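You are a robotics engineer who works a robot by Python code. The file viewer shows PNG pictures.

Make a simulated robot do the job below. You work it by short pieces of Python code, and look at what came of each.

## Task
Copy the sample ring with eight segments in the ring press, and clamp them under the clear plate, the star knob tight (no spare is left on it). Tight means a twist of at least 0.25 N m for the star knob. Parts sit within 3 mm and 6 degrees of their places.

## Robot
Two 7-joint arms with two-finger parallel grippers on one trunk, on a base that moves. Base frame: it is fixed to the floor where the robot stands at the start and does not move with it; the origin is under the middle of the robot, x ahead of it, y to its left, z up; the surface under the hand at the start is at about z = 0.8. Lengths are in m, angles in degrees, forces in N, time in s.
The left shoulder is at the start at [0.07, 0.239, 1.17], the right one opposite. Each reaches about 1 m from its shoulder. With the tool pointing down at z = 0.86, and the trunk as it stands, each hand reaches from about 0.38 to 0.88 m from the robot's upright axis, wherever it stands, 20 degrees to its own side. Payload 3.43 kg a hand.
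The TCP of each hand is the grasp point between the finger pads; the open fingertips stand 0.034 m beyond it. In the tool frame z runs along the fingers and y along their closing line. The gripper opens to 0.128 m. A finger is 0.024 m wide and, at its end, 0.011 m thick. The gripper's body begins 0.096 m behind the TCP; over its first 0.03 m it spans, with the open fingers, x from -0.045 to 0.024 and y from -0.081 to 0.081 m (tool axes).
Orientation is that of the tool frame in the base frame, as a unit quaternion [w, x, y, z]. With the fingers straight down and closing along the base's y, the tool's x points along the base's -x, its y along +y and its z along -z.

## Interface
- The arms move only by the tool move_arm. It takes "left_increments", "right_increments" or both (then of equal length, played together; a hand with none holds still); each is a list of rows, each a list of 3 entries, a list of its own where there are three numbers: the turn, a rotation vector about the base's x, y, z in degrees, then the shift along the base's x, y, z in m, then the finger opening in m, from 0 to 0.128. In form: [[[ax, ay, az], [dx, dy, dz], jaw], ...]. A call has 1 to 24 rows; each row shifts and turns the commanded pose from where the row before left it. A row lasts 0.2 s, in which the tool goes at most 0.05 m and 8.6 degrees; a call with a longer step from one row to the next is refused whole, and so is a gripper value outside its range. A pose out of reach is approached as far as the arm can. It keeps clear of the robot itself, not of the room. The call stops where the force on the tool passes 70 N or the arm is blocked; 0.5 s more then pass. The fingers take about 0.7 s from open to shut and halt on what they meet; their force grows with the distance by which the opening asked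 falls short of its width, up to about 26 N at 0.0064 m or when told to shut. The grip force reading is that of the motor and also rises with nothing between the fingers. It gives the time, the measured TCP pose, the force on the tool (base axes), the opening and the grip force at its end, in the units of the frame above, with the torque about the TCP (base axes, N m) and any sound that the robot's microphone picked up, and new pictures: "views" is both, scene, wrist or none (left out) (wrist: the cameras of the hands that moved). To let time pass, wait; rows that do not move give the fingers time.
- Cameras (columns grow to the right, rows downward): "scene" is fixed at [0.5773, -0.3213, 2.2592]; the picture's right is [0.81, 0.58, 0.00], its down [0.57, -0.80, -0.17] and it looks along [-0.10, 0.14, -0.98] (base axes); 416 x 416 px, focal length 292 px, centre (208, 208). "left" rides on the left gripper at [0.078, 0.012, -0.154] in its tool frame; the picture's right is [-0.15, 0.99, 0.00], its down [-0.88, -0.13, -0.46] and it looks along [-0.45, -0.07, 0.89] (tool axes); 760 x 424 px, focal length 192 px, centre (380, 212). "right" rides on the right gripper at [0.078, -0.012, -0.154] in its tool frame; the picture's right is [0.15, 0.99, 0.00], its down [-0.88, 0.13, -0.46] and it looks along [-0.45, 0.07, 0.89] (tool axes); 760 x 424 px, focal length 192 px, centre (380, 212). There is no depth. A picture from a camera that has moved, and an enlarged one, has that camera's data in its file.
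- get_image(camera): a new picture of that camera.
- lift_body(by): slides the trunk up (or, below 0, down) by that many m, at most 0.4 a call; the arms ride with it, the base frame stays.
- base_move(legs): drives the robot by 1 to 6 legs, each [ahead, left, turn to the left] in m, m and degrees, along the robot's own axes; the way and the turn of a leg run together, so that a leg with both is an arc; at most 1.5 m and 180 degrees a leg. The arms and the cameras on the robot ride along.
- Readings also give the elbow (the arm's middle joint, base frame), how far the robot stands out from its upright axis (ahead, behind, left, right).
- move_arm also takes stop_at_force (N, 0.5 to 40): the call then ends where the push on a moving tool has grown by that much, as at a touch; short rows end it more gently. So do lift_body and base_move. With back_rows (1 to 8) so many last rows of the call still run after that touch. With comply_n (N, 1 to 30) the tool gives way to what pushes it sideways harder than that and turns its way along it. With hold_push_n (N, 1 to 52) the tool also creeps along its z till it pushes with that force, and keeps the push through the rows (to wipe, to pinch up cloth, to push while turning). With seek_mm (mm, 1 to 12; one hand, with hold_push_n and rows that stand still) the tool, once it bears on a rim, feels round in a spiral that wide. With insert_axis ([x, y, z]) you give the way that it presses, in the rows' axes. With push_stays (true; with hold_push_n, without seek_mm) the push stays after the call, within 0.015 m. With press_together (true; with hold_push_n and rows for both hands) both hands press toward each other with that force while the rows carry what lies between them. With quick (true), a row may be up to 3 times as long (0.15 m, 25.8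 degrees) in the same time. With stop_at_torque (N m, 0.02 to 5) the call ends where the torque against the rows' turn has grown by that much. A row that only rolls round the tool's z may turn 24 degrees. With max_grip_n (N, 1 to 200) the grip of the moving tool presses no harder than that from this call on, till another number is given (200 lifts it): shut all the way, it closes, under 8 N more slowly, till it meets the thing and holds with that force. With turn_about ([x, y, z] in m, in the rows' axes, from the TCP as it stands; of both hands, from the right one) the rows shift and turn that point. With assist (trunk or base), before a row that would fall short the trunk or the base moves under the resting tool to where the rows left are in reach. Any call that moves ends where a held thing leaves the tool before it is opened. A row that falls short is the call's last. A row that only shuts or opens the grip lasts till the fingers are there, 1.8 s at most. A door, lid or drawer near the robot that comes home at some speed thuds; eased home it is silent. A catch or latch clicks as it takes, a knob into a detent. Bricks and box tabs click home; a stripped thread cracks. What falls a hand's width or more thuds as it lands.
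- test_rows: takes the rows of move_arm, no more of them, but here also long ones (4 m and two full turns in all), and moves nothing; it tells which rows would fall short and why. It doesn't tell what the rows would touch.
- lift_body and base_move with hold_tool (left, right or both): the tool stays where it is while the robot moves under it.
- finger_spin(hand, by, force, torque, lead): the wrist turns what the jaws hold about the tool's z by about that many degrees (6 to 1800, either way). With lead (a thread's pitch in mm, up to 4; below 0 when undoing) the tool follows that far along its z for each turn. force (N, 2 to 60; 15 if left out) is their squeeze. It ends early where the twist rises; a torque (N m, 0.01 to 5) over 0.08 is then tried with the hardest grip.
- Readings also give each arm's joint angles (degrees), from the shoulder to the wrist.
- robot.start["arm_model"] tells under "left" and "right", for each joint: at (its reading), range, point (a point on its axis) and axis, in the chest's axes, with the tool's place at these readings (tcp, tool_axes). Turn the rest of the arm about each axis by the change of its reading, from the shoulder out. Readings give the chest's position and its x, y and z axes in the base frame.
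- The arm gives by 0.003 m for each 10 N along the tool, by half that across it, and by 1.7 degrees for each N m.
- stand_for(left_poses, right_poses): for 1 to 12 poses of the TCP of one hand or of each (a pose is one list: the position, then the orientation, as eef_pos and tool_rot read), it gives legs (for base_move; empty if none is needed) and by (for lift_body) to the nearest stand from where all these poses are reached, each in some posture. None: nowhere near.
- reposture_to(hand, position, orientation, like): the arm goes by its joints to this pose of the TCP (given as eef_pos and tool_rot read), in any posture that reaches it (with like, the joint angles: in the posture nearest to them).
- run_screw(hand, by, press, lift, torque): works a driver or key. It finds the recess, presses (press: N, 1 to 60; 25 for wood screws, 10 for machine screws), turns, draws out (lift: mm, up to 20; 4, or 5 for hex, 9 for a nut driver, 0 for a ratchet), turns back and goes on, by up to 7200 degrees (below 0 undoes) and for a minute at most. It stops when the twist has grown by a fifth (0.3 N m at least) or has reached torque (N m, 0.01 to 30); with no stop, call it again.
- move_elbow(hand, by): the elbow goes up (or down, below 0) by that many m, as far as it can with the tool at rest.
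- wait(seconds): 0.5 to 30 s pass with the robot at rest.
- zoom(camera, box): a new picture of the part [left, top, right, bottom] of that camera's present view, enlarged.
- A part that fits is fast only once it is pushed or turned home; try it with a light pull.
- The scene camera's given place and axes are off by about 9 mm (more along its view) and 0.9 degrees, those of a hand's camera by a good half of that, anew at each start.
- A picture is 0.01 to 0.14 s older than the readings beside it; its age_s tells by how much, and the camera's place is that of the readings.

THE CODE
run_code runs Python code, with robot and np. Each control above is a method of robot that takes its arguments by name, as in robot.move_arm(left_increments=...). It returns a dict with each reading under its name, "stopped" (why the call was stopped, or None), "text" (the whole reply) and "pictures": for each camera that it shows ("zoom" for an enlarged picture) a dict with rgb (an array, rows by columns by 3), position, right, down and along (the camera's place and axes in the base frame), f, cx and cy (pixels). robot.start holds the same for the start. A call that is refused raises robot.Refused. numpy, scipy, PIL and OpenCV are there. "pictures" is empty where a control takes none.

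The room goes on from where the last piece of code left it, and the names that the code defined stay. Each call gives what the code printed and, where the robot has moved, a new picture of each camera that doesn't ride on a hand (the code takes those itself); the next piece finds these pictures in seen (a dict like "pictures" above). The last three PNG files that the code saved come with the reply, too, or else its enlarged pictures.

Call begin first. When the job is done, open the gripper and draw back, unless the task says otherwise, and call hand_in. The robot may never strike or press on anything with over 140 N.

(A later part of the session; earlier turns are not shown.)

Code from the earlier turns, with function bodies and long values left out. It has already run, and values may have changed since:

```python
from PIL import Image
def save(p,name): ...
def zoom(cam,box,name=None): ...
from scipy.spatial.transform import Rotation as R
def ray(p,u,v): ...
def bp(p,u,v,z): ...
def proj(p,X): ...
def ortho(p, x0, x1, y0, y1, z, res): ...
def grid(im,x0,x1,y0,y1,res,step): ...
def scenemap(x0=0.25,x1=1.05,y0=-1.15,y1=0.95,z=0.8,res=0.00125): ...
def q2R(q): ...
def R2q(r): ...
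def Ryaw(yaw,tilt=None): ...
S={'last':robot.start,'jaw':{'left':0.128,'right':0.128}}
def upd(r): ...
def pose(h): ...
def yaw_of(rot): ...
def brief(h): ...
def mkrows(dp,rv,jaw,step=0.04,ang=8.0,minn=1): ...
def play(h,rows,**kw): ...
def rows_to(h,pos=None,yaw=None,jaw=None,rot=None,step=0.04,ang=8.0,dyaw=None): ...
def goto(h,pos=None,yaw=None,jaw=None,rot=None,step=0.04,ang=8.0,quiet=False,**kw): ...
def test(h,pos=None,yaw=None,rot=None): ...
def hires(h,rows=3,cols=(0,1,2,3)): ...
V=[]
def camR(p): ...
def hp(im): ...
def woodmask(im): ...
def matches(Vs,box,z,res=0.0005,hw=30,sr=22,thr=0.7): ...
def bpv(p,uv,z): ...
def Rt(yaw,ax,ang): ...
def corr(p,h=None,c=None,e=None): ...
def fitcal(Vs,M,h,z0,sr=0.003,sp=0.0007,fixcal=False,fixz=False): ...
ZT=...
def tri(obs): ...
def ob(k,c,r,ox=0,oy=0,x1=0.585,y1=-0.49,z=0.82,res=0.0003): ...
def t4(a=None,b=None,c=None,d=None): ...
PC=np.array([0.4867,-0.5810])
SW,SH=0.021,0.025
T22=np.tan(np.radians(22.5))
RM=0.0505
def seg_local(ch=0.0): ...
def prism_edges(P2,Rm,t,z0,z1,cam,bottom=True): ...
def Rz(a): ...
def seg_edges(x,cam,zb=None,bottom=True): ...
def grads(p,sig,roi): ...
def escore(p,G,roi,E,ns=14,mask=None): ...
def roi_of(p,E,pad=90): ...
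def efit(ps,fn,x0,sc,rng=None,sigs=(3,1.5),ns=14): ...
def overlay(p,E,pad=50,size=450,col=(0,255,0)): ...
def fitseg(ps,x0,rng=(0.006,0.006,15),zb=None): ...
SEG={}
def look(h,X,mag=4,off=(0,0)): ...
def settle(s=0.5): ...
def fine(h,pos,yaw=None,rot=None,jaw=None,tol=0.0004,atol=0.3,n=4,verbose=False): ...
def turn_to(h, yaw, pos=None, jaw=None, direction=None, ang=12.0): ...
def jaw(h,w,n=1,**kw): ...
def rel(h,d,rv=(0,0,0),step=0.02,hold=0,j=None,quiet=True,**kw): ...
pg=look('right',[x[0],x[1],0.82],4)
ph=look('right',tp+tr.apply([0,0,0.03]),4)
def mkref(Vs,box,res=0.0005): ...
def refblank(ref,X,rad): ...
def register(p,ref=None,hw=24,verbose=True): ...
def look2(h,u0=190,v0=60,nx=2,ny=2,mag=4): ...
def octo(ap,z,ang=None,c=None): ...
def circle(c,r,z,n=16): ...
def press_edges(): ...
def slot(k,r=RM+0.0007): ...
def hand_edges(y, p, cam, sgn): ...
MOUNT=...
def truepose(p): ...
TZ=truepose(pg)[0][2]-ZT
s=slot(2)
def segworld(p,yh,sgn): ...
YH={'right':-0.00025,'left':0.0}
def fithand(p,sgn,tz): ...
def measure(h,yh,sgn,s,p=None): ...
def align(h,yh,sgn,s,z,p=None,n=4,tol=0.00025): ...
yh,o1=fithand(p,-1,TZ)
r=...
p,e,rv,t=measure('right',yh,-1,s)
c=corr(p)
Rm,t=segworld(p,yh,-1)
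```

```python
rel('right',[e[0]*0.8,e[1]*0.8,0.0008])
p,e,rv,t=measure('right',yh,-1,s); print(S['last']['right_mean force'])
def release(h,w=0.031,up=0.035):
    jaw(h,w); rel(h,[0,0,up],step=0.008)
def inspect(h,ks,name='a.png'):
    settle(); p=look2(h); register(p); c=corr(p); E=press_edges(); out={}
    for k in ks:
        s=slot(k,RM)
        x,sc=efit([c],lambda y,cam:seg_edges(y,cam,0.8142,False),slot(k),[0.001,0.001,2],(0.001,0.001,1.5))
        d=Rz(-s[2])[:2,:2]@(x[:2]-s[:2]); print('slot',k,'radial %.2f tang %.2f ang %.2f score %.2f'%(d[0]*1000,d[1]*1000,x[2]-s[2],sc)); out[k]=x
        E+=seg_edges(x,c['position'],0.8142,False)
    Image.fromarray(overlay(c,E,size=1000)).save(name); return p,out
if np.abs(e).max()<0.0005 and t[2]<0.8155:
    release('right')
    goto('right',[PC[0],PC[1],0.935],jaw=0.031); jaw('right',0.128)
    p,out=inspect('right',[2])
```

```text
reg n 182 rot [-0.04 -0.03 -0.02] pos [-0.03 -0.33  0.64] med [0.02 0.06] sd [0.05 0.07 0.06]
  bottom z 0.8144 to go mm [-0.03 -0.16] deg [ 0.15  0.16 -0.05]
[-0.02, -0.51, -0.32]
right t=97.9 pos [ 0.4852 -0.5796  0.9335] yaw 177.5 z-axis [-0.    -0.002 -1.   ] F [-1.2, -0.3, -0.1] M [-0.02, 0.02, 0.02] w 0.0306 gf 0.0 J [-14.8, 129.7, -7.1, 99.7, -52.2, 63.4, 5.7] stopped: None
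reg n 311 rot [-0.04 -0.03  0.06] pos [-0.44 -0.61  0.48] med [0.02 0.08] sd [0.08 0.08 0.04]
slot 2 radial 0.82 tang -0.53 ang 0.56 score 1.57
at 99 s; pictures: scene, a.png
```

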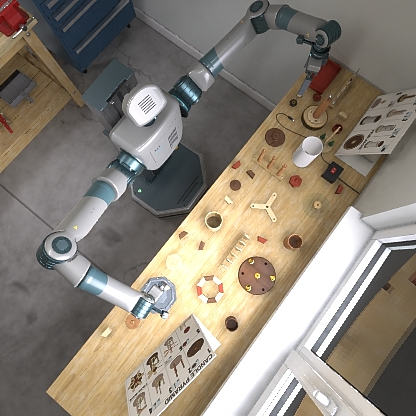

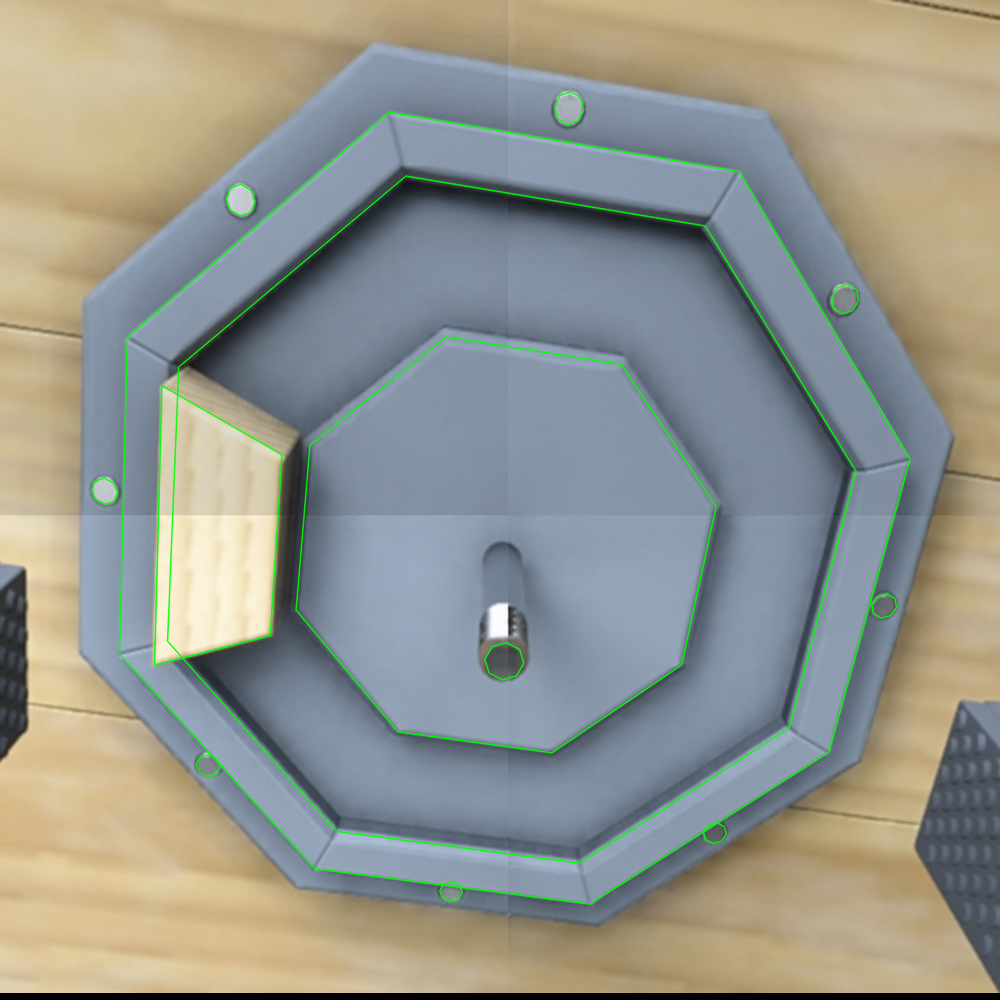

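```python
ZF=0.8142
def hover(h,x,sgn,z=0.93,direction=None,rng=(0.008,0.008,10),via=None,jw=0.06):
    yaw=x[2]-90*sgn
    turn_to(h,yaw,[x[0],x[1],z],jaw=jw,direction=direction)
    goto(h,[x[0],x[1],z],yaw,quiet=True)
    settle(); p=look(h,[x[0],x[1],0.82],4)
    x2,o=fitseg([corr(p)],x,rng); return x2,p,o[0]
def relto(p,pos,yaw):
    tp,tr=truepose(p); return np.array(pos)-tp,(Ryaw(yaw)*tr.inv()).as_rotvec(degrees=True)
def grasp(h,x,sgn,p,jw=0.045,zg=0.8462,lift=0.10):
    yaw=x[2]-90*sgn; rr=robot.test_rows(**{h+'_increments':rows_to(h,[x[0],x[1],zg],yaw)})
    if 'every row' not in rr['text']: print(rr['text']); return None
    d,rv=relto(p,[x[0],x[1],0.872],yaw); rel(h,d,rv,j=jw,step=0.015)
    settle(); p=look(h,[x[0],x[1],0.82],4); x2,sc=efit([corr(p)],lambda y,c:seg_edges(y,c),x,[0.001,0.001,2],(0.003,0.003,4)); print('seg',x2.round(4),'%.2f'%sc)
    o=overlay(corr(p),seg_edges(x2,corr(p)['position']))
    if sc<0.9 or np.linalg.norm(x2[:2]-x[:2])>0.005:
        print('segment not where expected'); save(p,'b.png'); Image.fromarray(o).save('a.png'); return None
    d,rv=relto(p,[x2[0],x2[1],zg],x2[2]-90*sgn)
    r=rel(h,d,rv,step=0.008,stop_at_force=6)
    if r['stopped']: brief(h); save(look(h,[x[0],x[1],0.82],4),'b.png'); return None
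    jaw(h,0.028); jaw(h,0.0); zs=[pose(h)[0][2]]; settle(); zs.append(pose(h)[0][2]); brief(h)
    p=look(h,[x[0],x[1],0.82],4); zs.append(truepose(p)[0][2]); zs.append(zg); tz=np.mean(zs)-ZT; print('z',np.round(zs,4))
    rel(h,[0,0,0.02],step=0.01); rel(h,[0,0,lift-0.02],step=0.03); settle(); brief(h)
    tp,tr=pose(h); ph=look(h,tp+tr.apply([0,0,0.03]),4); yh,o2=fithand(ph,sgn,tz)
    Image.fromarray(np.hstack([o,o2])).save('a.png')
    return yh
goto('right',[0.44,-0.75,0.96],quiet=True,jaw=0.06)
x,p,o=hover('right',SEG['L2'],-1,direction=+1); Image.fromarray(o).save('c.png')
yh=grasp('right',x,-1,p)
```

```text
right t=104.2 pos [ 0.396  -0.8475  0.9296] yaw -96.2 z-axis [ 0.003  0.005 -1.   ] F [-0.1, 0.7, -0.2] M [-0.03, -0.01, -0.03] w 0.0599 gf 0.1 J [-8.0, 107.4, -5.4, 59.3, -67.8, 87.4, -114.6] stopped: None
seg [  0.3927  -0.8521 171.7896] score 1.425
seg [  0.3939  -0.8517 173.1886] 1.24
right t=110.5 pos [ 0.3905 -0.8514  0.8473] yaw -97.1 z-axis [-0.001  0.001 -1.   ] F [1.1, -0.5, 0.1] M [0.02, 0.01, -0.02] w 0.0203 gf 25.1 J [-7.7, 101.9, -9.3, 62.3, -71.3, 80.7, -112.2] stopped: None
z [0.8473 0.8473 0.8472 0.8462]
right t=113.3 pos [ 0.3917 -0.8536  0.9474] yaw -97.2 z-axis [ 0.     0.003 -1.   ] F [-0.6, 0.0, 0.1] M [-0.02, 0.01, -0.01] w 0.0203 gf 26.0 J [-8.4, 108.7, -5.0, 57.0, -67.0, 88.9, -115.5] stopped: None
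in hand tx -0.28 score 0.96
at 113 s; pictures: scene, c.png, a.png
```

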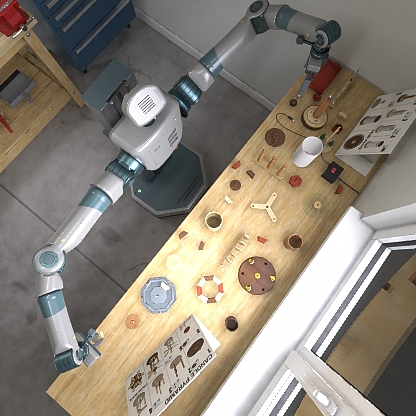

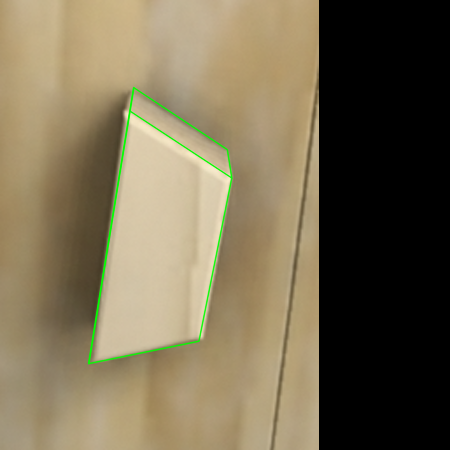

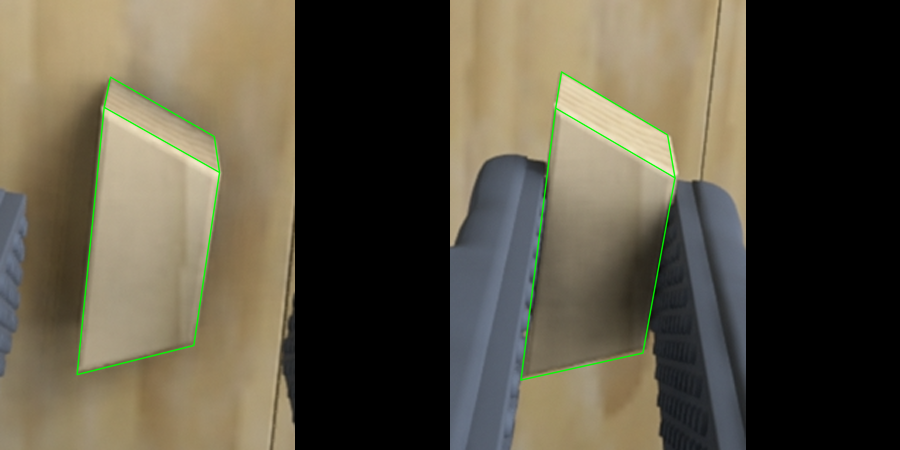

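```python
def show(p,yh,sgn,name='a.png',size=900):
    c=corr(p); Rm,t=segworld(p,yh,sgn)
    Image.fromarray(overlay(c,press_edges()+prism_edges(seg_local(),Rm,t,0,SH,c['position']),size=size)).save(name)
def bring(h,k,sgn,yh,direction=None,zb=0.8435,ro=0.0008):
    s=slot(k,RM+ro); yaw=s[2]-90*sgn
    z=max(0.95,pose(h)[0][2])
    turn_to(h,yaw,[s[0],s[1],z],direction=direction)
    goto(h,[s[0],s[1],zb+yh[2]+0.002],yaw,step=0.02)
    p,e,t=align(h,yh,sgn,s,zb,n=3,tol=0.0003); show(p,yh,sgn)
    return s,p,e,t
def lower(h,k,sgn,yh,s,e,t,F=4):
    r=rel(h,[e[0],e[1],0.8255-t[2]],step=0.002,stop_at_force=F,quiet=False)
    p,e,rv,t=measure(h,yh,sgn,s)
    if r['stopped']: show(p,yh,sgn); return False,yh,p,e,t
    if np.abs(e).max()>0.0003: rel(h,[e[0]*0.9,e[1]*0.9,0],stop_at_force=F)
    r=rel(h,[0,0,ZF-0.003-t[2]],step=0.0012,stop_at_force=F,quiet=False)
    p,e,rv,t=measure(h,yh,sgn,s); print('mean F',S['last'][h+'_mean force'])
    if t[2]>ZF+0.002: show(p,yh,sgn); return False,yh,p,e,t
    tz=yh[2]+t[2]-ZF; yh,o=fithand(p,sgn,tz); p,e,rv,t=measure(h,yh,sgn,s,p)
    for i in range(2):
        if np.abs(e).max()<0.0003: break
        rel(h,[e[0]*0.85,e[1]*0.85,0.0007 if i==0 else 0]); p,e,rv,t=measure(h,yh,sgn,s); print('mean F',S['last'][h+'_mean force'])
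    show(p,yh,sgn); return t[2]<ZF+0.001,yh,p,e,t
def leave(h,ks):
    release(h); goto(h,[PC[0],PC[1],0.935],quiet=True); jaw(h,0.128); return inspect(h,ks,'b.png')
s,p,e,t=bring('right',4,-1,yh)
ok,yh,p,e,t=lower('right',4,-1,yh,s,e,t)
if ok: p,out=leave('right',[2,4])
```

```text
right t=115.9 pos [ 0.4323 -0.5743  0.9503] yaw -92.4 z-axis [ 0.003 -0.    -1.   ] F [-0.7, 0.2, -0.6] M [0.03, 0.0, 0.03] w 0.0203 gf 26.0 J [1.1, 116.8, -5.4, 107.5, -65.5, 78.3, -74.1] stopped: None
right t=117.0 pos [ 0.4371 -0.5803  0.8918] yaw -92.4 z-axis [ 0.003 -0.    -1.   ] F [0.3, -0.2, 0.0] M [0.0, -0.02, 0.0] w 0.0203 gf 25.8 J [-3.0, 113.2, -6.9, 108.7, -70.7, 73.5, -72.5] stopped: None
reg n 164 rot [ 0.01  0.04 -0.03] pos [0.77 0.81 0.11] med [0.02 0.08] sd [0.1  0.13 0.13]
  bottom z 0.8461 to go mm [-3.01  2.67] deg [ 0.1   0.19 -0.12]
reg n 180 rot [0.   0.12 0.02] pos [-0.77 -0.16  0.16] med [0.02 0.11] sd [0.08 0.12 0.12]
  bottom z 0.8431 to go mm [0.35 0.17] deg [ 0.4  -0.31 -0.11]
reg n 170 rot [ 0.08  0.08 -0.01] pos [-0.31 -0.02 -0.4 ] med [0.02 0.07] sd [0.08 0.12 0.12]
  bottom z 0.8433 to go mm [-0.56 -0.32] deg [-0.31 -0.23 -0.12]
right t=122.2 pos [ 0.4347 -0.5777  0.8712] yaw -92.4 z-axis [-0.003  0.006 -1.   ] F [1.4, 1.3, -0.9] M [0.0, -0.01, 0.0] w 0.0203 gf 26.4 J [-3.9, 111.9, -7.8, 109.6, -72.3, 72.1, -71.7] stopped: None
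reg n 125 rot [0.05 0.06 0.03] pos [0.29 0.31 0.47] med [0.02 0.08] sd [0.09 0.13 0.14]
  bottom z 0.8254 to go mm [ 0.99 -0.03] deg [-0.31 -0.26 -0.11]
STOPPED stopped in row 12 (right hand): the force on the tool changed by as much as was asked; the commanded pose now lies on the row's line, as far along as the tool got
right t=126.3 pos [ 0.4371 -0.5783  0.862 ] yaw -92.4 z-axis [-0.003  0.006 -1.   ] F [0.0, 0.4, 0.3] M [0.02, -0.01, -0.02] w 0.0203 gf 26.1 J [-5.4, 111.2, -7.4, 109.5, -73.2, 71.3, -71.4] stopped: stopped in row 12 (right hand): the force on the tool changed by as much as was asked; the commanded pose now lies on the row's line, as far along as the tool got
reg n 110 rot [0.07 0.08 0.02] pos [ 0.02 -0.34 -0.54] med [0.02 0.09] sd [0.09 0.13 0.14]
  bottom z 0.8150 to go mm [-0.69  0.3 ] deg [-0.3  -0.27 -0.11]
mean F [0.14, -0.12, 0.12]
in hand tx -0.01 score 0.90
  bottom z 0.8142 to go mm [-0.69  0.02] deg [-0.3  -0.27 -0.11]
reg n 106 rot [0.14 0.04 0.07] pos [0.37 0.77 0.89] med [0.02 0.07] sd [0.09 0.13 0.14]
  bottom z 0.8153 to go mm [-0.35 -0.21] deg [-0.31 -0.22 -0.12]
mean F [-0.03, -0.07, -0.42]
reg n 102 rot [-0.08  0.07 -0.06] pos [-0.38  0.1   0.21] med [0.02 0.08] sd [0.09 0.13 0.15]
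  bottom z 0.8148 to go mm [0.35 0.08] deg [-0.36 -0.01  0.  ]
mean F [1.31, 0.14, 0.15]
reg n 265 rot [-0.03 -0.    0.02] pos [ 0.93 -0.3   0.19] med [0.01 0.06] sd [0.07 0.08 0.05]
slot 2 radial 1.18 tang -0.26 ang 0.35 score 1.95
slot 4 radial 0.85 tang -0.10 ang 0.32 score 1.60
at 135 s; pictures: scene, a.png, b.png
```

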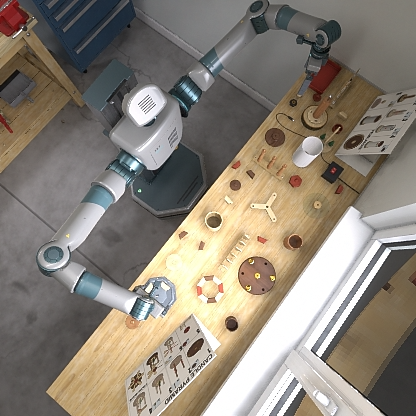

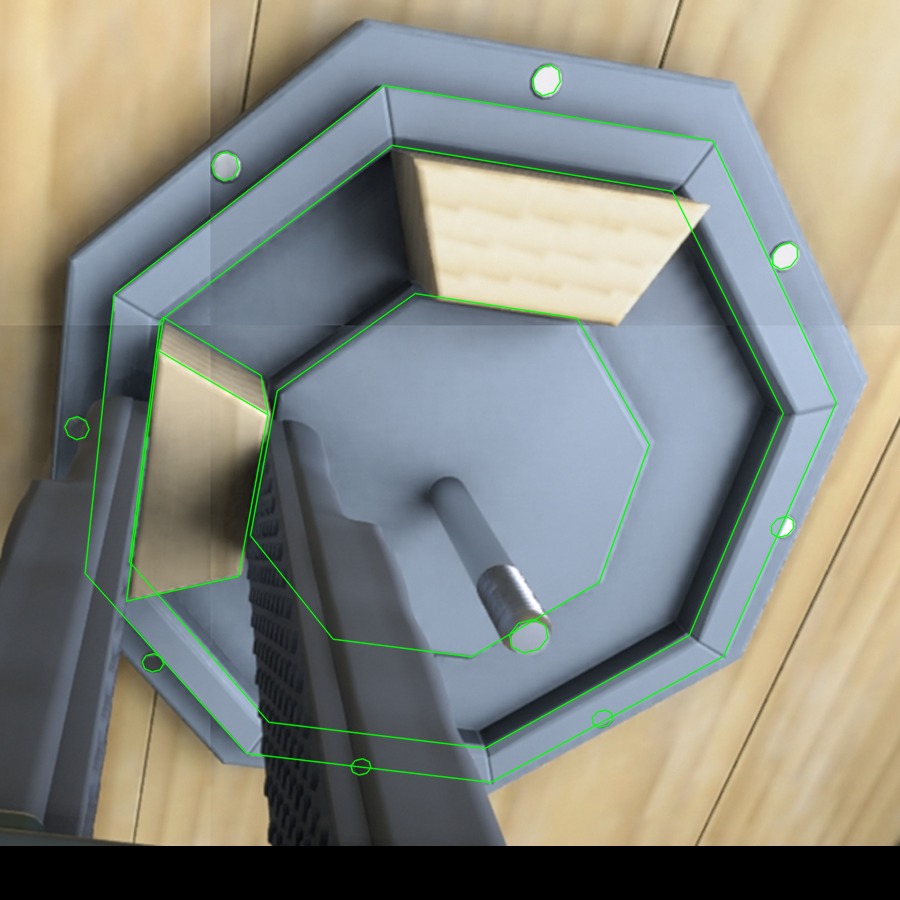

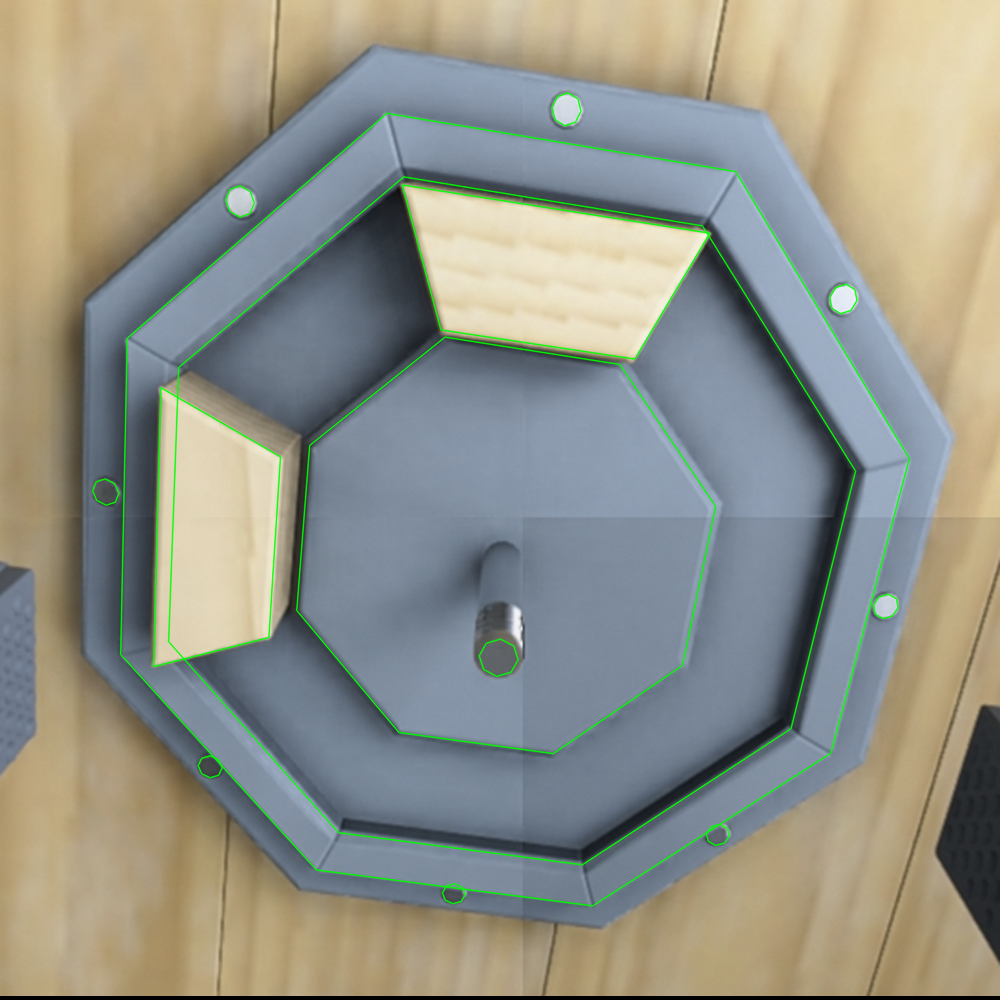

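```python
goto('right',[0.50,-0.40,0.97],quiet=True,jaw=0.06)
x,p,o=hover('right',[0.514,-0.272,203],-1,z=0.95); Image.fromarray(o).save('c.png')
yh=grasp('right',x,-1,p,lift=0.11)
```

```text
right t=138.9 pos [ 0.5093 -0.2739  0.948 ] yaw -66.9 z-axis [-0.     0.007 -1.   ] F [0.3, 0.8, -0.3] M [0.01, -0.01, 0.01] w 0.0601 gf 0.1 J [-37.6, 137.6, 40.6, 117.7, -59.7, 67.5, -60.2] stopped: None
seg [  0.5196  -0.2761 199.0818] score 1.349
seg [  0.5184  -0.2743 199.4454] 1.29
right t=145.3 pos [ 0.5161 -0.2757  0.8467] yaw -70.2 z-axis [ 0.003 -0.002 -1.   ] F [0.5, -0.2, 0.1] M [-0.03, -0.03, 0.03] w 0.0205 gf 26.0 J [-47.8, 138.7, 36.9, 120.3, -71.8, 57.4, -50.5] stopped: None
z [0.8466 0.8467 0.8465 0.8462]
right t=147.7 pos [ 0.516  -0.2731  0.958 ] yaw -70.4 z-axis [ 0.004 -0.001 -1.   ] F [-0.3, -0.6, -0.2] M [-0.04, 0.01, -0.01] w 0.0205 gf 26.4 J [-38.0, 137.7, 42.2, 116.1, -59.8, 69.5, -57.2] stopped: None
in hand tx -0.15 score 1.46
at 148 s; pictures: scene, c.png, a.png
```

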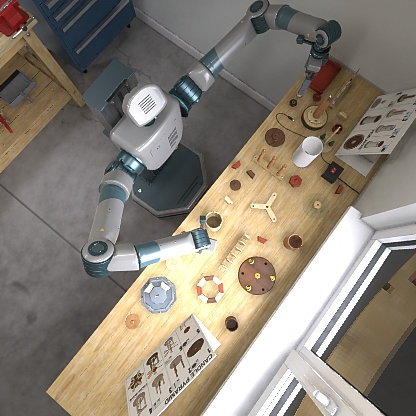

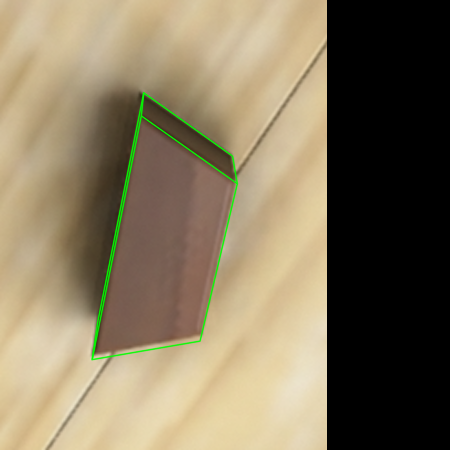

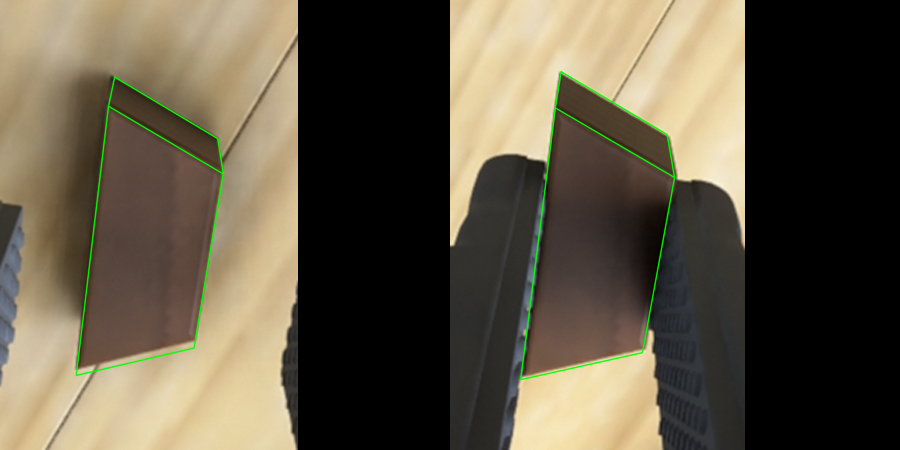

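```python
def seg_edges_dim(x,cam):
    W,L,H=x[3:6]
    P=np.array([[W/2,L/2+W/2*T22],[-W/2,L/2-W/2*T22],[-W/2,-L/2+W/2*T22],[W/2,-L/2-W/2*T22]])
    return prism_edges(P,Rz(x[2]),np.array([x[0],x[1],ZT]),0,H,cam)
ov=[]
for x0,ks in [([0.5184,-0.2745,199.4],(7,8,9,12)),([0.412,-0.279,-16],(7,8,9,2)),([0.3941,-0.8506,173.7],(1,5,6,2))]:
    ps=[corr(V[k]) for k in ks]
    x1,sc=efit(ps,lambda y,c:seg_edges(y,c),x0,[0.001,0.001,2],(0.005,0.005,6))
    xx,sc=efit(ps,seg_edges_dim,np.r_[x1,0.0208,0.0414,0.0245],[0.001,0.001,2,0.001,0.001,0.001],None,sigs=(1.5,1.2,1.0)); print(xx.round(4),sc)
    ov.append(np.hstack([overlay(q,seg_edges_dim(xx,q['position']),pad=20,size=350) for q in ps]))
    if x0[2]==-16: SEG['B2']=xx[:3]
Image.fromarray(np.vstack(ov)).save('a.png')
```

```text
[ 5.185000e-01 -2.758000e-01  2.004802e+02  2.090000e-02  4.080000e-02
  2.340000e-02] 1.1400208795318958
[  0.4103  -0.2852 -14.8692   0.0213   0.041    0.0231] 0.8945384152376418
[ 3.940000e-01 -8.520000e-01  1.736622e+02  2.140000e-02  4.100000e-02
  2.280000e-02] 1.0078301076624288
at 148 s; pictures: a.png
```

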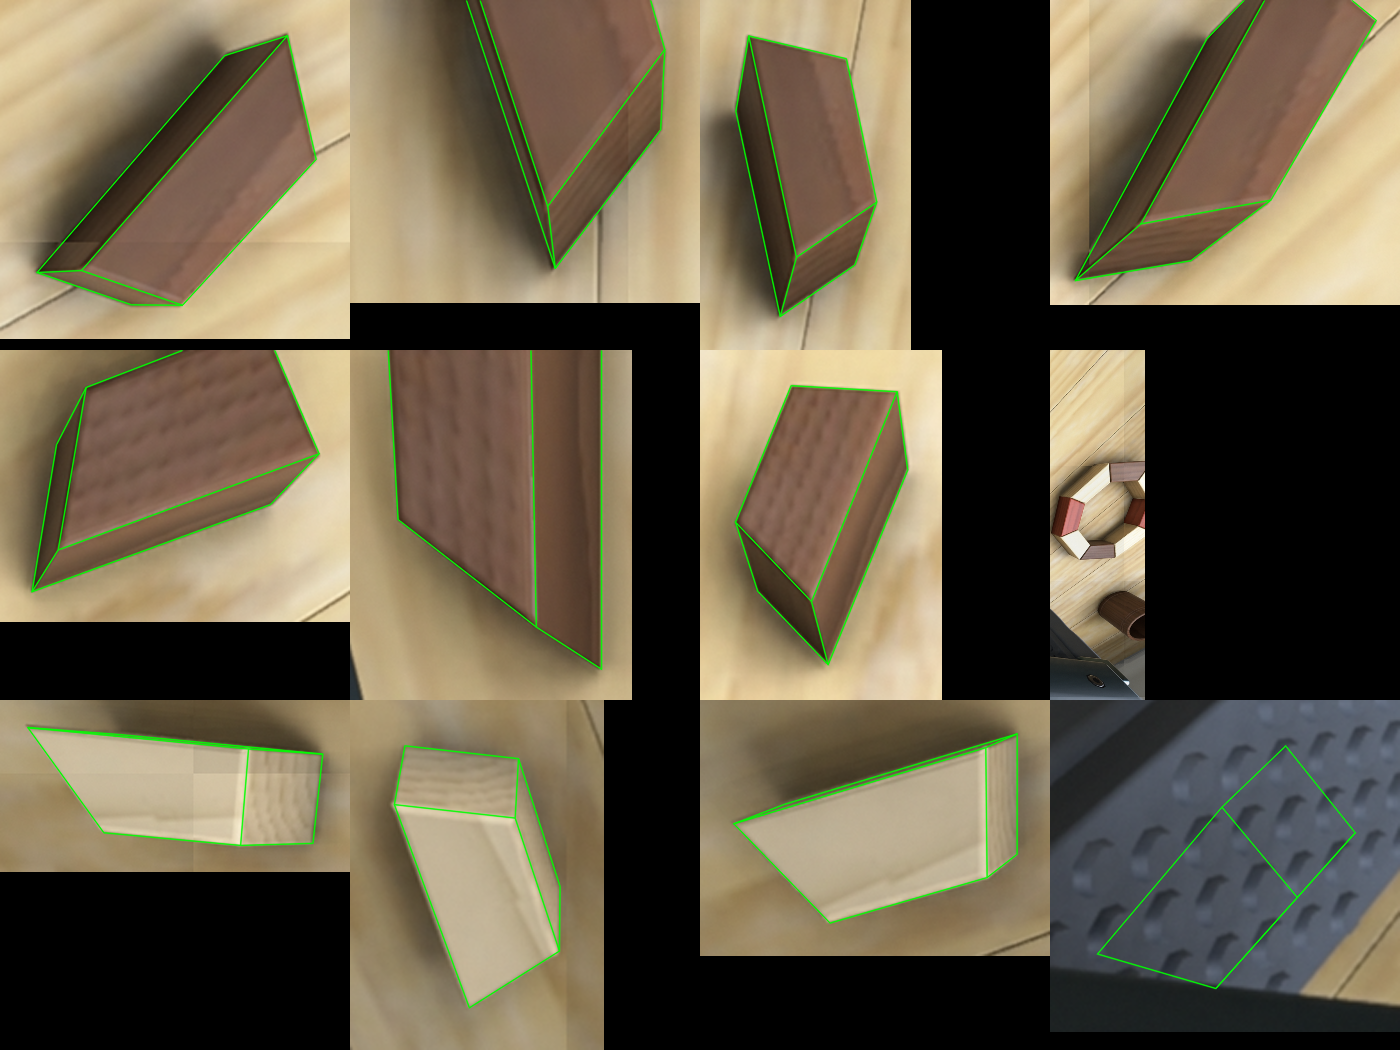

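```python
SH=0.0236
def seg_local(ch=0.0):
    W,L=0.0211,0.0410
    return np.array([[W/2,L/2+W/2*T22],[-W/2,L/2-W/2*T22],[-W/2,-L/2+W/2*T22],[W/2,-L/2-W/2*T22]])
tp,tr=pose('right'); ph=look('right',tp+tr.apply([0,0,0.03]),4); yh,o2=fithand(ph,-1,yh[2]); Image.fromarray(o2).save('c.png')
s,p,e,t=bring('right',3,-1,yh,ro=0.0006,zb=0.8425)
ok,yh,p,e,t=lower('right',3,-1,yh,s,e,t)
if ok: p,out=leave('right',[2,3,4])
```

```text
in hand tx -0.37 score 1.68
right t=150.1 pos [ 0.453  -0.5429  0.957 ] yaw -137.5 z-axis [ 0.006  0.    -1.   ] F [-0.1, -0.9, -0.4] M [-0.01, -0.01, 0.0] w 0.0205 gf 25.9 J [-8.5, 110.6, 12.5, 108.4, -69.9, 86.4, -20.8] stopped: None
right t=151.5 pos [ 0.4525 -0.5448  0.8902] yaw -137.5 z-axis [-0.003 -0.003 -1.   ] F [-0.1, 0.2, -0.3] M [0.0, -0.02, -0.02] w 0.0205 gf 26.1 J [-13.2, 107.2, 10.3, 110.9, -75.6, 81.0, -19.2] stopped: None
reg n 250 rot [0.05 0.1  0.03] pos [ 1.17  0.78 -0.13] med [0.01 0.08] sd [0.1  0.09 0.07]
  bottom z 0.8442 to go mm [-0.57  1.94] deg [ 0.12 -0.1   0.03]
reg n 244 rot [-0.04  0.03 -0.02] pos [ 0.14  0.3  -0.03] med [0.02 0.1 ] sd [0.09 0.09 0.07]
  bottom z 0.8424 to go mm [0.32 0.76] deg [ 0.14 -0.1   0.04]
reg n 244 rot [-0.01 -0.02 -0.07] pos [0.32 0.04 1.15] med [0.01 0.07] sd [0.09 0.09 0.07]
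  bottom z 0.8415 to go mm [-0.16 -0.09] deg [ 0.12 -0.09  0.02]
right t=156.1 pos [ 0.4523 -0.5435  0.8708] yaw -137.5 z-axis [-0.003 -0.003 -1.   ] F [0.9, -0.5, -0.3] M [0.0, -0.01, 0.0] w 0.0205 gf 26.5 J [-14.8, 106.6, 9.8, 111.7, -77.1, 79.1, -18.5] stopped: None
reg n 201 rot [-0.04 -0.06 -0.05] pos [-0.58  0.2  -1.  ] med [0.02 0.09] sd [0.09 0.09 0.08]
  bottom z 0.8259 to go mm [0.5  0.23] deg [ 0.15 -0.09  0.04]
STOPPED stopped in row 13 (right hand): the force on the tool changed by as much as was asked; the commanded pose now lies on the row's line, as far along as the tool got
right t=160.6 pos [ 0.452  -0.5426  0.8597] yaw -137.5 z-axis [-0.003 -0.003 -1.   ] F [0.1, 1.2, 0.2] M [0.01, 0.02, 0.01] w 0.0205 gf 25.4 J [-16.2, 106.4, 9.6, 111.8, -77.9, 77.7, -18.3] stopped: stopped in row 13 (right hand): the force on the tool changed by as much as was asked; the commanded pose now lies on the row's line, as far along as the tool got
reg n 168 rot [ 0.    0.03 -0.07] pos [0.31 1.12 0.54] med [0.02 0.08] sd [0.09 0.1  0.08]
  bottom z 0.8144 to go mm [-0.35  0.47] deg [ 0.1  -0.09  0.03]
mean F [-0.03, 0.12, -0.12]
in hand tx 0.89 score 1.11
  bottom z 0.8142 to go mm [-1.28 -0.38] deg [ 0.1  -0.09  0.03]
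reg n 169 rot [ 0.09  0.07 -0.09] pos [-0.35 -0.26 -0.11] med [0.01 0.07] sd [0.09 0.09 0.08]
  bottom z 0.8144 to go mm [-0.11 -0.13] deg [ 0.13 -0.1   0.04]
mean F [0.02, 0.16, -0.45]
STOPPED stopped in row 2 (right hand): the force on the tool passed its limit at 71 N (the readings are from after the stop); the commanded pose is now the measured one
reg n 213 rot [ 0.1   0.06 -0.12] pos [ 0.64  0.96 -0.11] med [0.04 0.13] sd [0.14 0.11 0.08]
slot 2 radial 1.04 tang -0.65 ang 0.23 score 1.96
slot 3 radial -0.43 tang 0.76 ang 0.24 score 1.50
slot 4 radial 0.83 tang 0.13 ang 0.20 score 1.67
at 173 s; hardest force stop 71 N; pictures: scene, c.png, a.png, b.png
```

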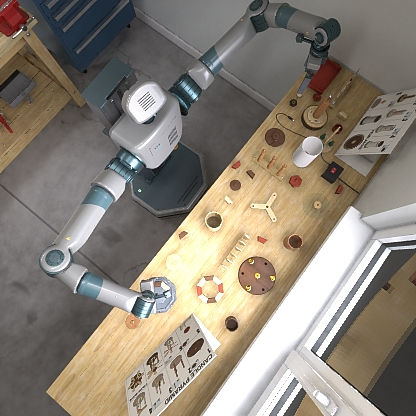

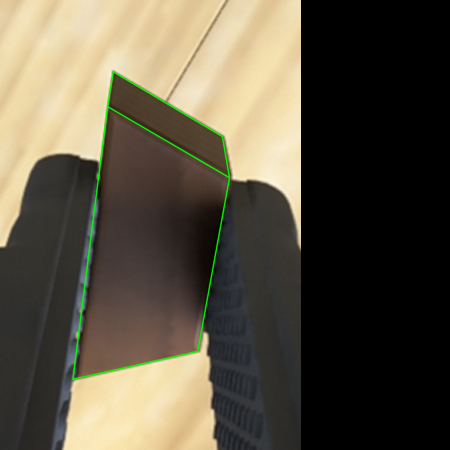

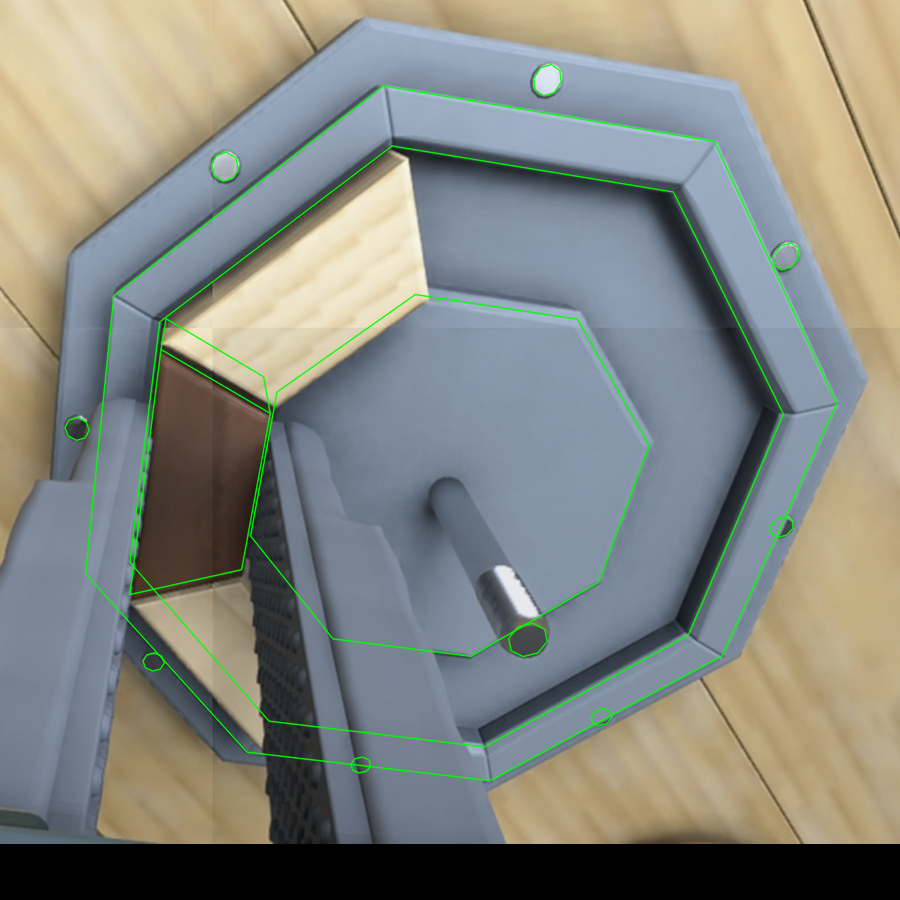

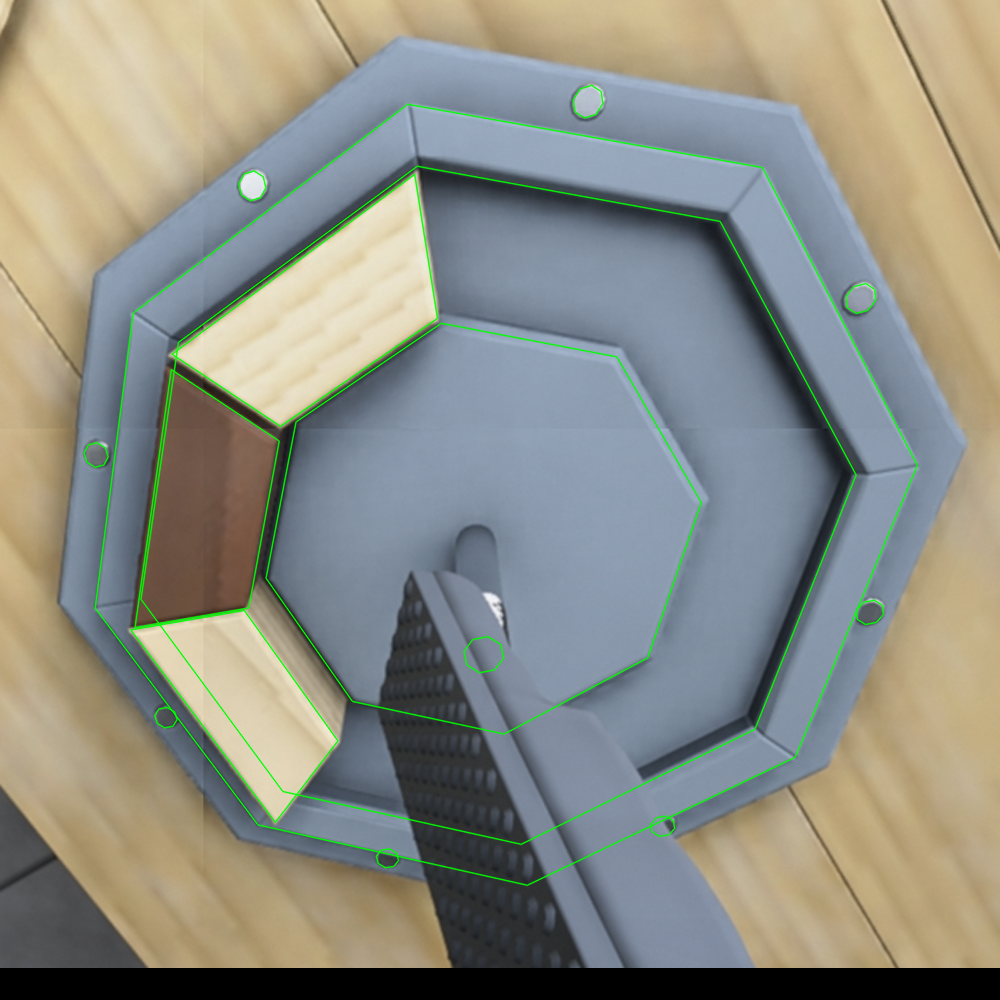

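```python
brief('right'); print(S['last']['right_mean force'])
tp,tr=pose('right'); print('finger inner faces',(tp+tr.apply([0,0.064,0.034])).round(4),(tp+tr.apply([0,-0.064,0.034])).round(4))
rel('right',[0,0,0.945-tp[2]],step=0.005,stop_at_force=6,quiet=False)
def leave(h,ks,name='b.png'):
    jaw(h,0.031); z=pose(h)[0][2]
    r=rel(h,[0,0,0.025],step=0.006,stop_at_force=6)
    if r['stopped']: brief(h); return None,None
    rel(h,[0,0,0.94-pose(h)[0][2]],step=0.015)
    if pose(h)[0][2]<0.932: brief(h); return None,None
    goto(h,[PC[0],PC[1],0.94],quiet=True); jaw(h,0.128); return inspect(h,ks,name)
if pose('right')[0][2]>0.935:
    goto('right',[PC[0],PC[1],0.94]); p,out=inspect('right',[2,3,4],'b.png')
```

```text
right t=173.3 pos [ 0.4582 -0.5525  0.9195] yaw -136.8 z-axis [-0.118  0.118 -0.986] F [-35.4, 35.3, 10.2] M [1.32, 0.95, -0.06] w 0.0611 gf 0.1 J [-20.5, 111.8, 14.4, 98.4, -62.2, 85.2, -31.0] stopped: None
[-35.26, 36.58, 9.96]
finger inner faces [ 0.4974 -0.5945  0.8753] [ 0.411  -0.5025  0.8967]
STOPPED stopped in row 3 (right hand): the force on the tool changed by as much as was asked; the commanded pose now lies on the row's line, as far along as the tool got
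right t=176.5 pos [ 0.4488 -0.5422  0.9243] yaw -136.6 z-axis [-0.159  0.159 -0.974] F [-34.3, 31.6, 16.5] M [0.84, 0.95, -0.16] w 0.0933 gf 0.0 J [-20.7, 112.1, 14.6, 98.0, -58.9, 87.3, -31.6] stopped: stopped in row 3 (right hand): the force on the tool changed by as much as was asked; the commanded pose now lies on the row's line, as far along as the tool got
at 177 s; pictures: scene
```

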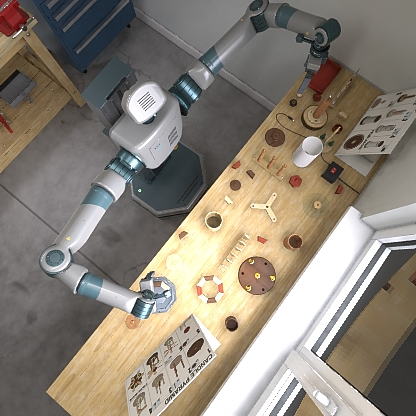

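```python
rel('right',[-0.02,0.02,0.004],j=0.04,step=0.008,quiet=False)
settle(); brief('right'); print(S['last']['right_mean force'])
save(robot.get_image(camera='right')['pictures']['right'],'a.png')
```

```text
right t=180.6 pos [ 0.4404 -0.5351  0.9216] yaw -136.8 z-axis [-0.122  0.129 -0.984] F [0.8, -0.6, -0.6] M [0.01, 0.04, 0.02] w 0.0405 gf 0.1 J [-14.4, 110.0, 12.0, 104.6, -62.7, 86.7, -26.2] stopped: None
right t=181.1 pos [ 0.4403 -0.535   0.9214] yaw -136.8 z-axis [-0.125  0.131 -0.984] F [0.4, 0.6, 0.7] M [0.01, 0.0, 0.0] w 0.0405 gf 0.0 J [-14.4, 110.0, 12.0, 104.6, -62.7, 86.7, -26.1] stopped: None
[-0.06, -0.18, -0.05]
at 181 s; pictures: scene, a.png
```

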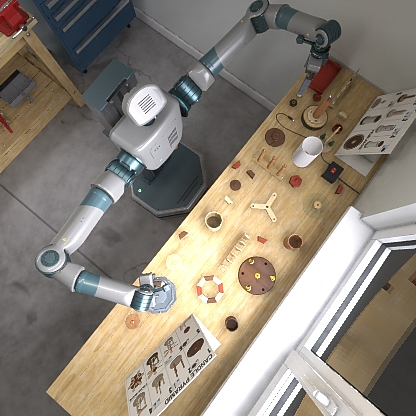

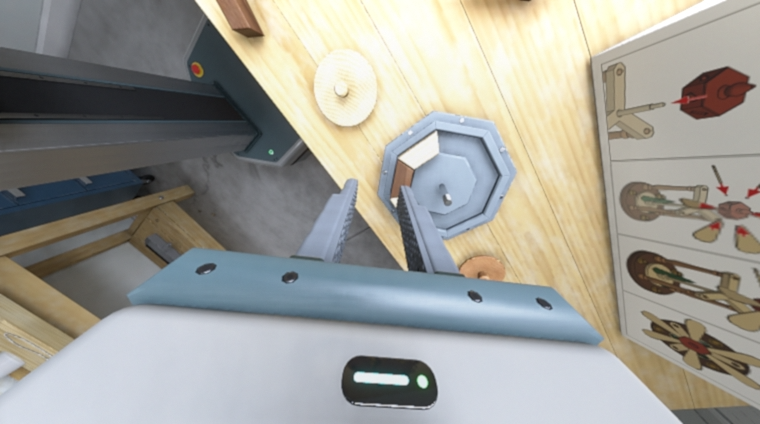

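```python
rel('right',[0,0,0.035],step=0.012)
goto('right',[0.44,-0.535,0.955],-137.5)
goto('right',[PC[0],PC[1],0.945],-137.5); jaw('right',0.128)
p,out=inspect('right',[2,3,4],'b.png')
```

```text
right t=183.1 pos [ 0.4384 -0.535   0.9571] yaw -137.3 z-axis [-0.002 -0.007 -1.   ] F [0.6, 0.3, 0.1] M [-0.02, -0.01, -0.03] w 0.0405 gf 0.1 J [-4.9, 110.4, 9.6, 111.0, -69.8, 86.7, -19.6] stopped: None
right t=184.1 pos [ 0.4869 -0.5818  0.9448] yaw -137.9 z-axis [-0.006  0.004 -1.   ] F [-0.8, 0.9, -0.1] M [0.04, -0.02, 0.0] w 0.0405 gf 0.1 J [-16.9, 113.6, 13.8, 97.9, -67.8, 83.0, -29.4] stopped: None
reg n 220 rot [-0.05  0.   -0.01] pos [-0.29  0.39  0.54] med [0.03 0.11] sd [0.13 0.09 0.05]
slot 2 radial 1.04 tang -0.15 ang 0.33 score 1.93
slot 3 radial 0.51 tang 1.00 ang 0.27 score 1.46
slot 4 radial 1.05 tang 0.14 ang 0.03 score 1.70
at 186 s; pictures: scene, b.png
```

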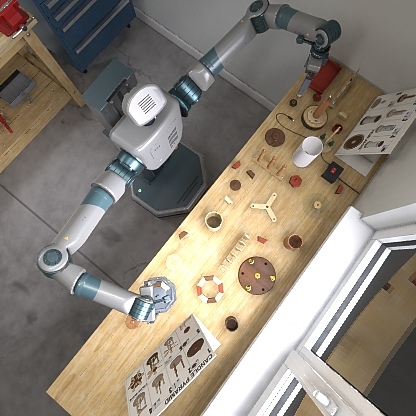

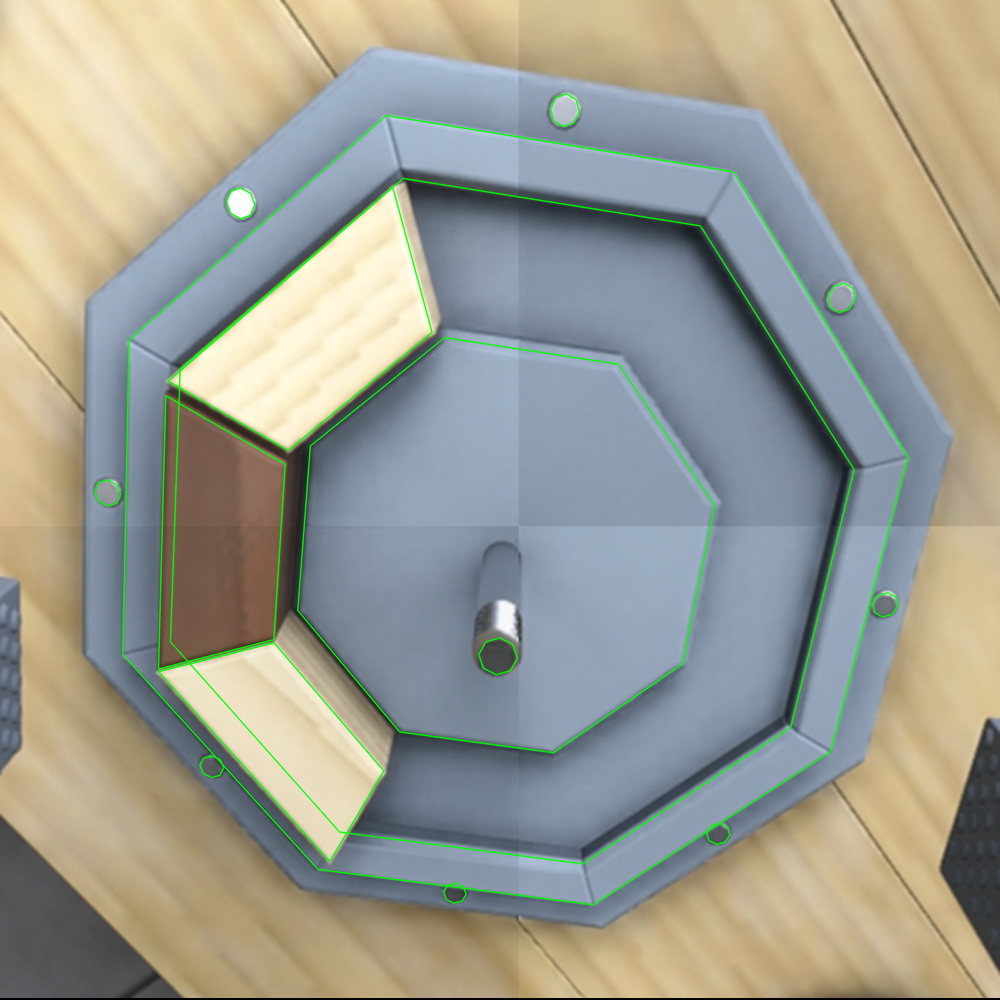

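```python
def lower(h,k,sgn,yh,s,e,t,F=4):
    r=rel(h,[e[0],e[1],0.8255-t[2]],step=0.002,stop_at_force=F,quiet=False)
    p,e,rv,t=measure(h,yh,sgn,s)
    if r['stopped']: show(p,yh,sgn); return False,yh,p,e,t
    if np.abs(e).max()>0.0003: rel(h,[e[0]*0.7,e[1]*0.7,0],stop_at_force=F)
    r=rel(h,[0,0,ZF-0.003-t[2]],step=0.0012,stop_at_force=F,quiet=False)
    p,e,rv,t=measure(h,yh,sgn,s); print('mean F',S['last'][h+'_mean force'])
    if t[2]>ZF+0.002: show(p,yh,sgn); return False,yh,p,e,t
    tz=yh[2]+t[2]-ZF; yh,o=fithand(S['ph'],sgn,tz); p,e,rv,t=measure(h,yh,sgn,s,p)
    for i in range(2):
        if np.abs(e).max()<0.0004: break
        rel(h,[e[0]*0.75,e[1]*0.75,0.0005 if i==0 else 0]); p,e,rv,t=measure(h,yh,sgn,s); print('mean F',S['last'][h+'_mean force'])
    show(p,yh,sgn); return t[2]<ZF+0.0012,yh,p,e,t
def inair(h,sgn,yh):
    tp,tr=pose(h); S['ph']=look(h,tp+tr.apply([0,0,0.03]),4); return fithand(S['ph'],sgn,yh[2])[0]
goto('right',[0.46,-0.45,0.96],quiet=True,jaw=0.06)
x,p,o=hover('right',SEG['B2'],+1,z=0.95); Image.fromarray(o).save('c.png')
yh=grasp('right',x,+1,p,lift=0.11)
if yh is not None: yh=inair('right',+1,yh)
```

```text
right t=189.4 pos [ 0.4123 -0.2839  0.9504] yaw -105.0 z-axis [-0.007 -0.    -1.   ] F [0.1, -0.3, -0.5] M [0.0, -0.01, 0.02] w 0.0602 gf 0.1 J [-25.5, 133.1, 33.8, 133.5, -59.8, 65.4, -16.1] stopped: None
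seg [  0.4113  -0.2847 -14.7989] score 1.437
seg [  0.4105  -0.2856 -14.3633] 1.50
right t=195.9 pos [ 0.4097 -0.2835  0.8457] yaw -104.1 z-axis [-0.001 -0.006 -1.   ] F [-0.7, -0.6, 0.2] M [-0.03, 0.0, 0.01] w 0.0206 gf 26.1 J [-38.1, 134.7, 28.9, 138.7, -78.7, 53.7, -5.2] stopped: None
z [0.8457 0.8457 0.8465 0.8462]
right t=198.4 pos [ 0.4113 -0.2847  0.9587] yaw -104.0 z-axis [-0.001 -0.006 -1.   ] F [-0.7, 0.2, -0.6] M [-0.01, -0.01, 0.01] w 0.0206 gf 25.9 J [-24.6, 133.1, 34.2, 133.6, -59.4, 66.0, -16.9] stopped: None
in hand tx -0.61 score 1.94
in hand tx -0.61 score 1.94
at 198 s; pictures: scene, c.png, a.png
```

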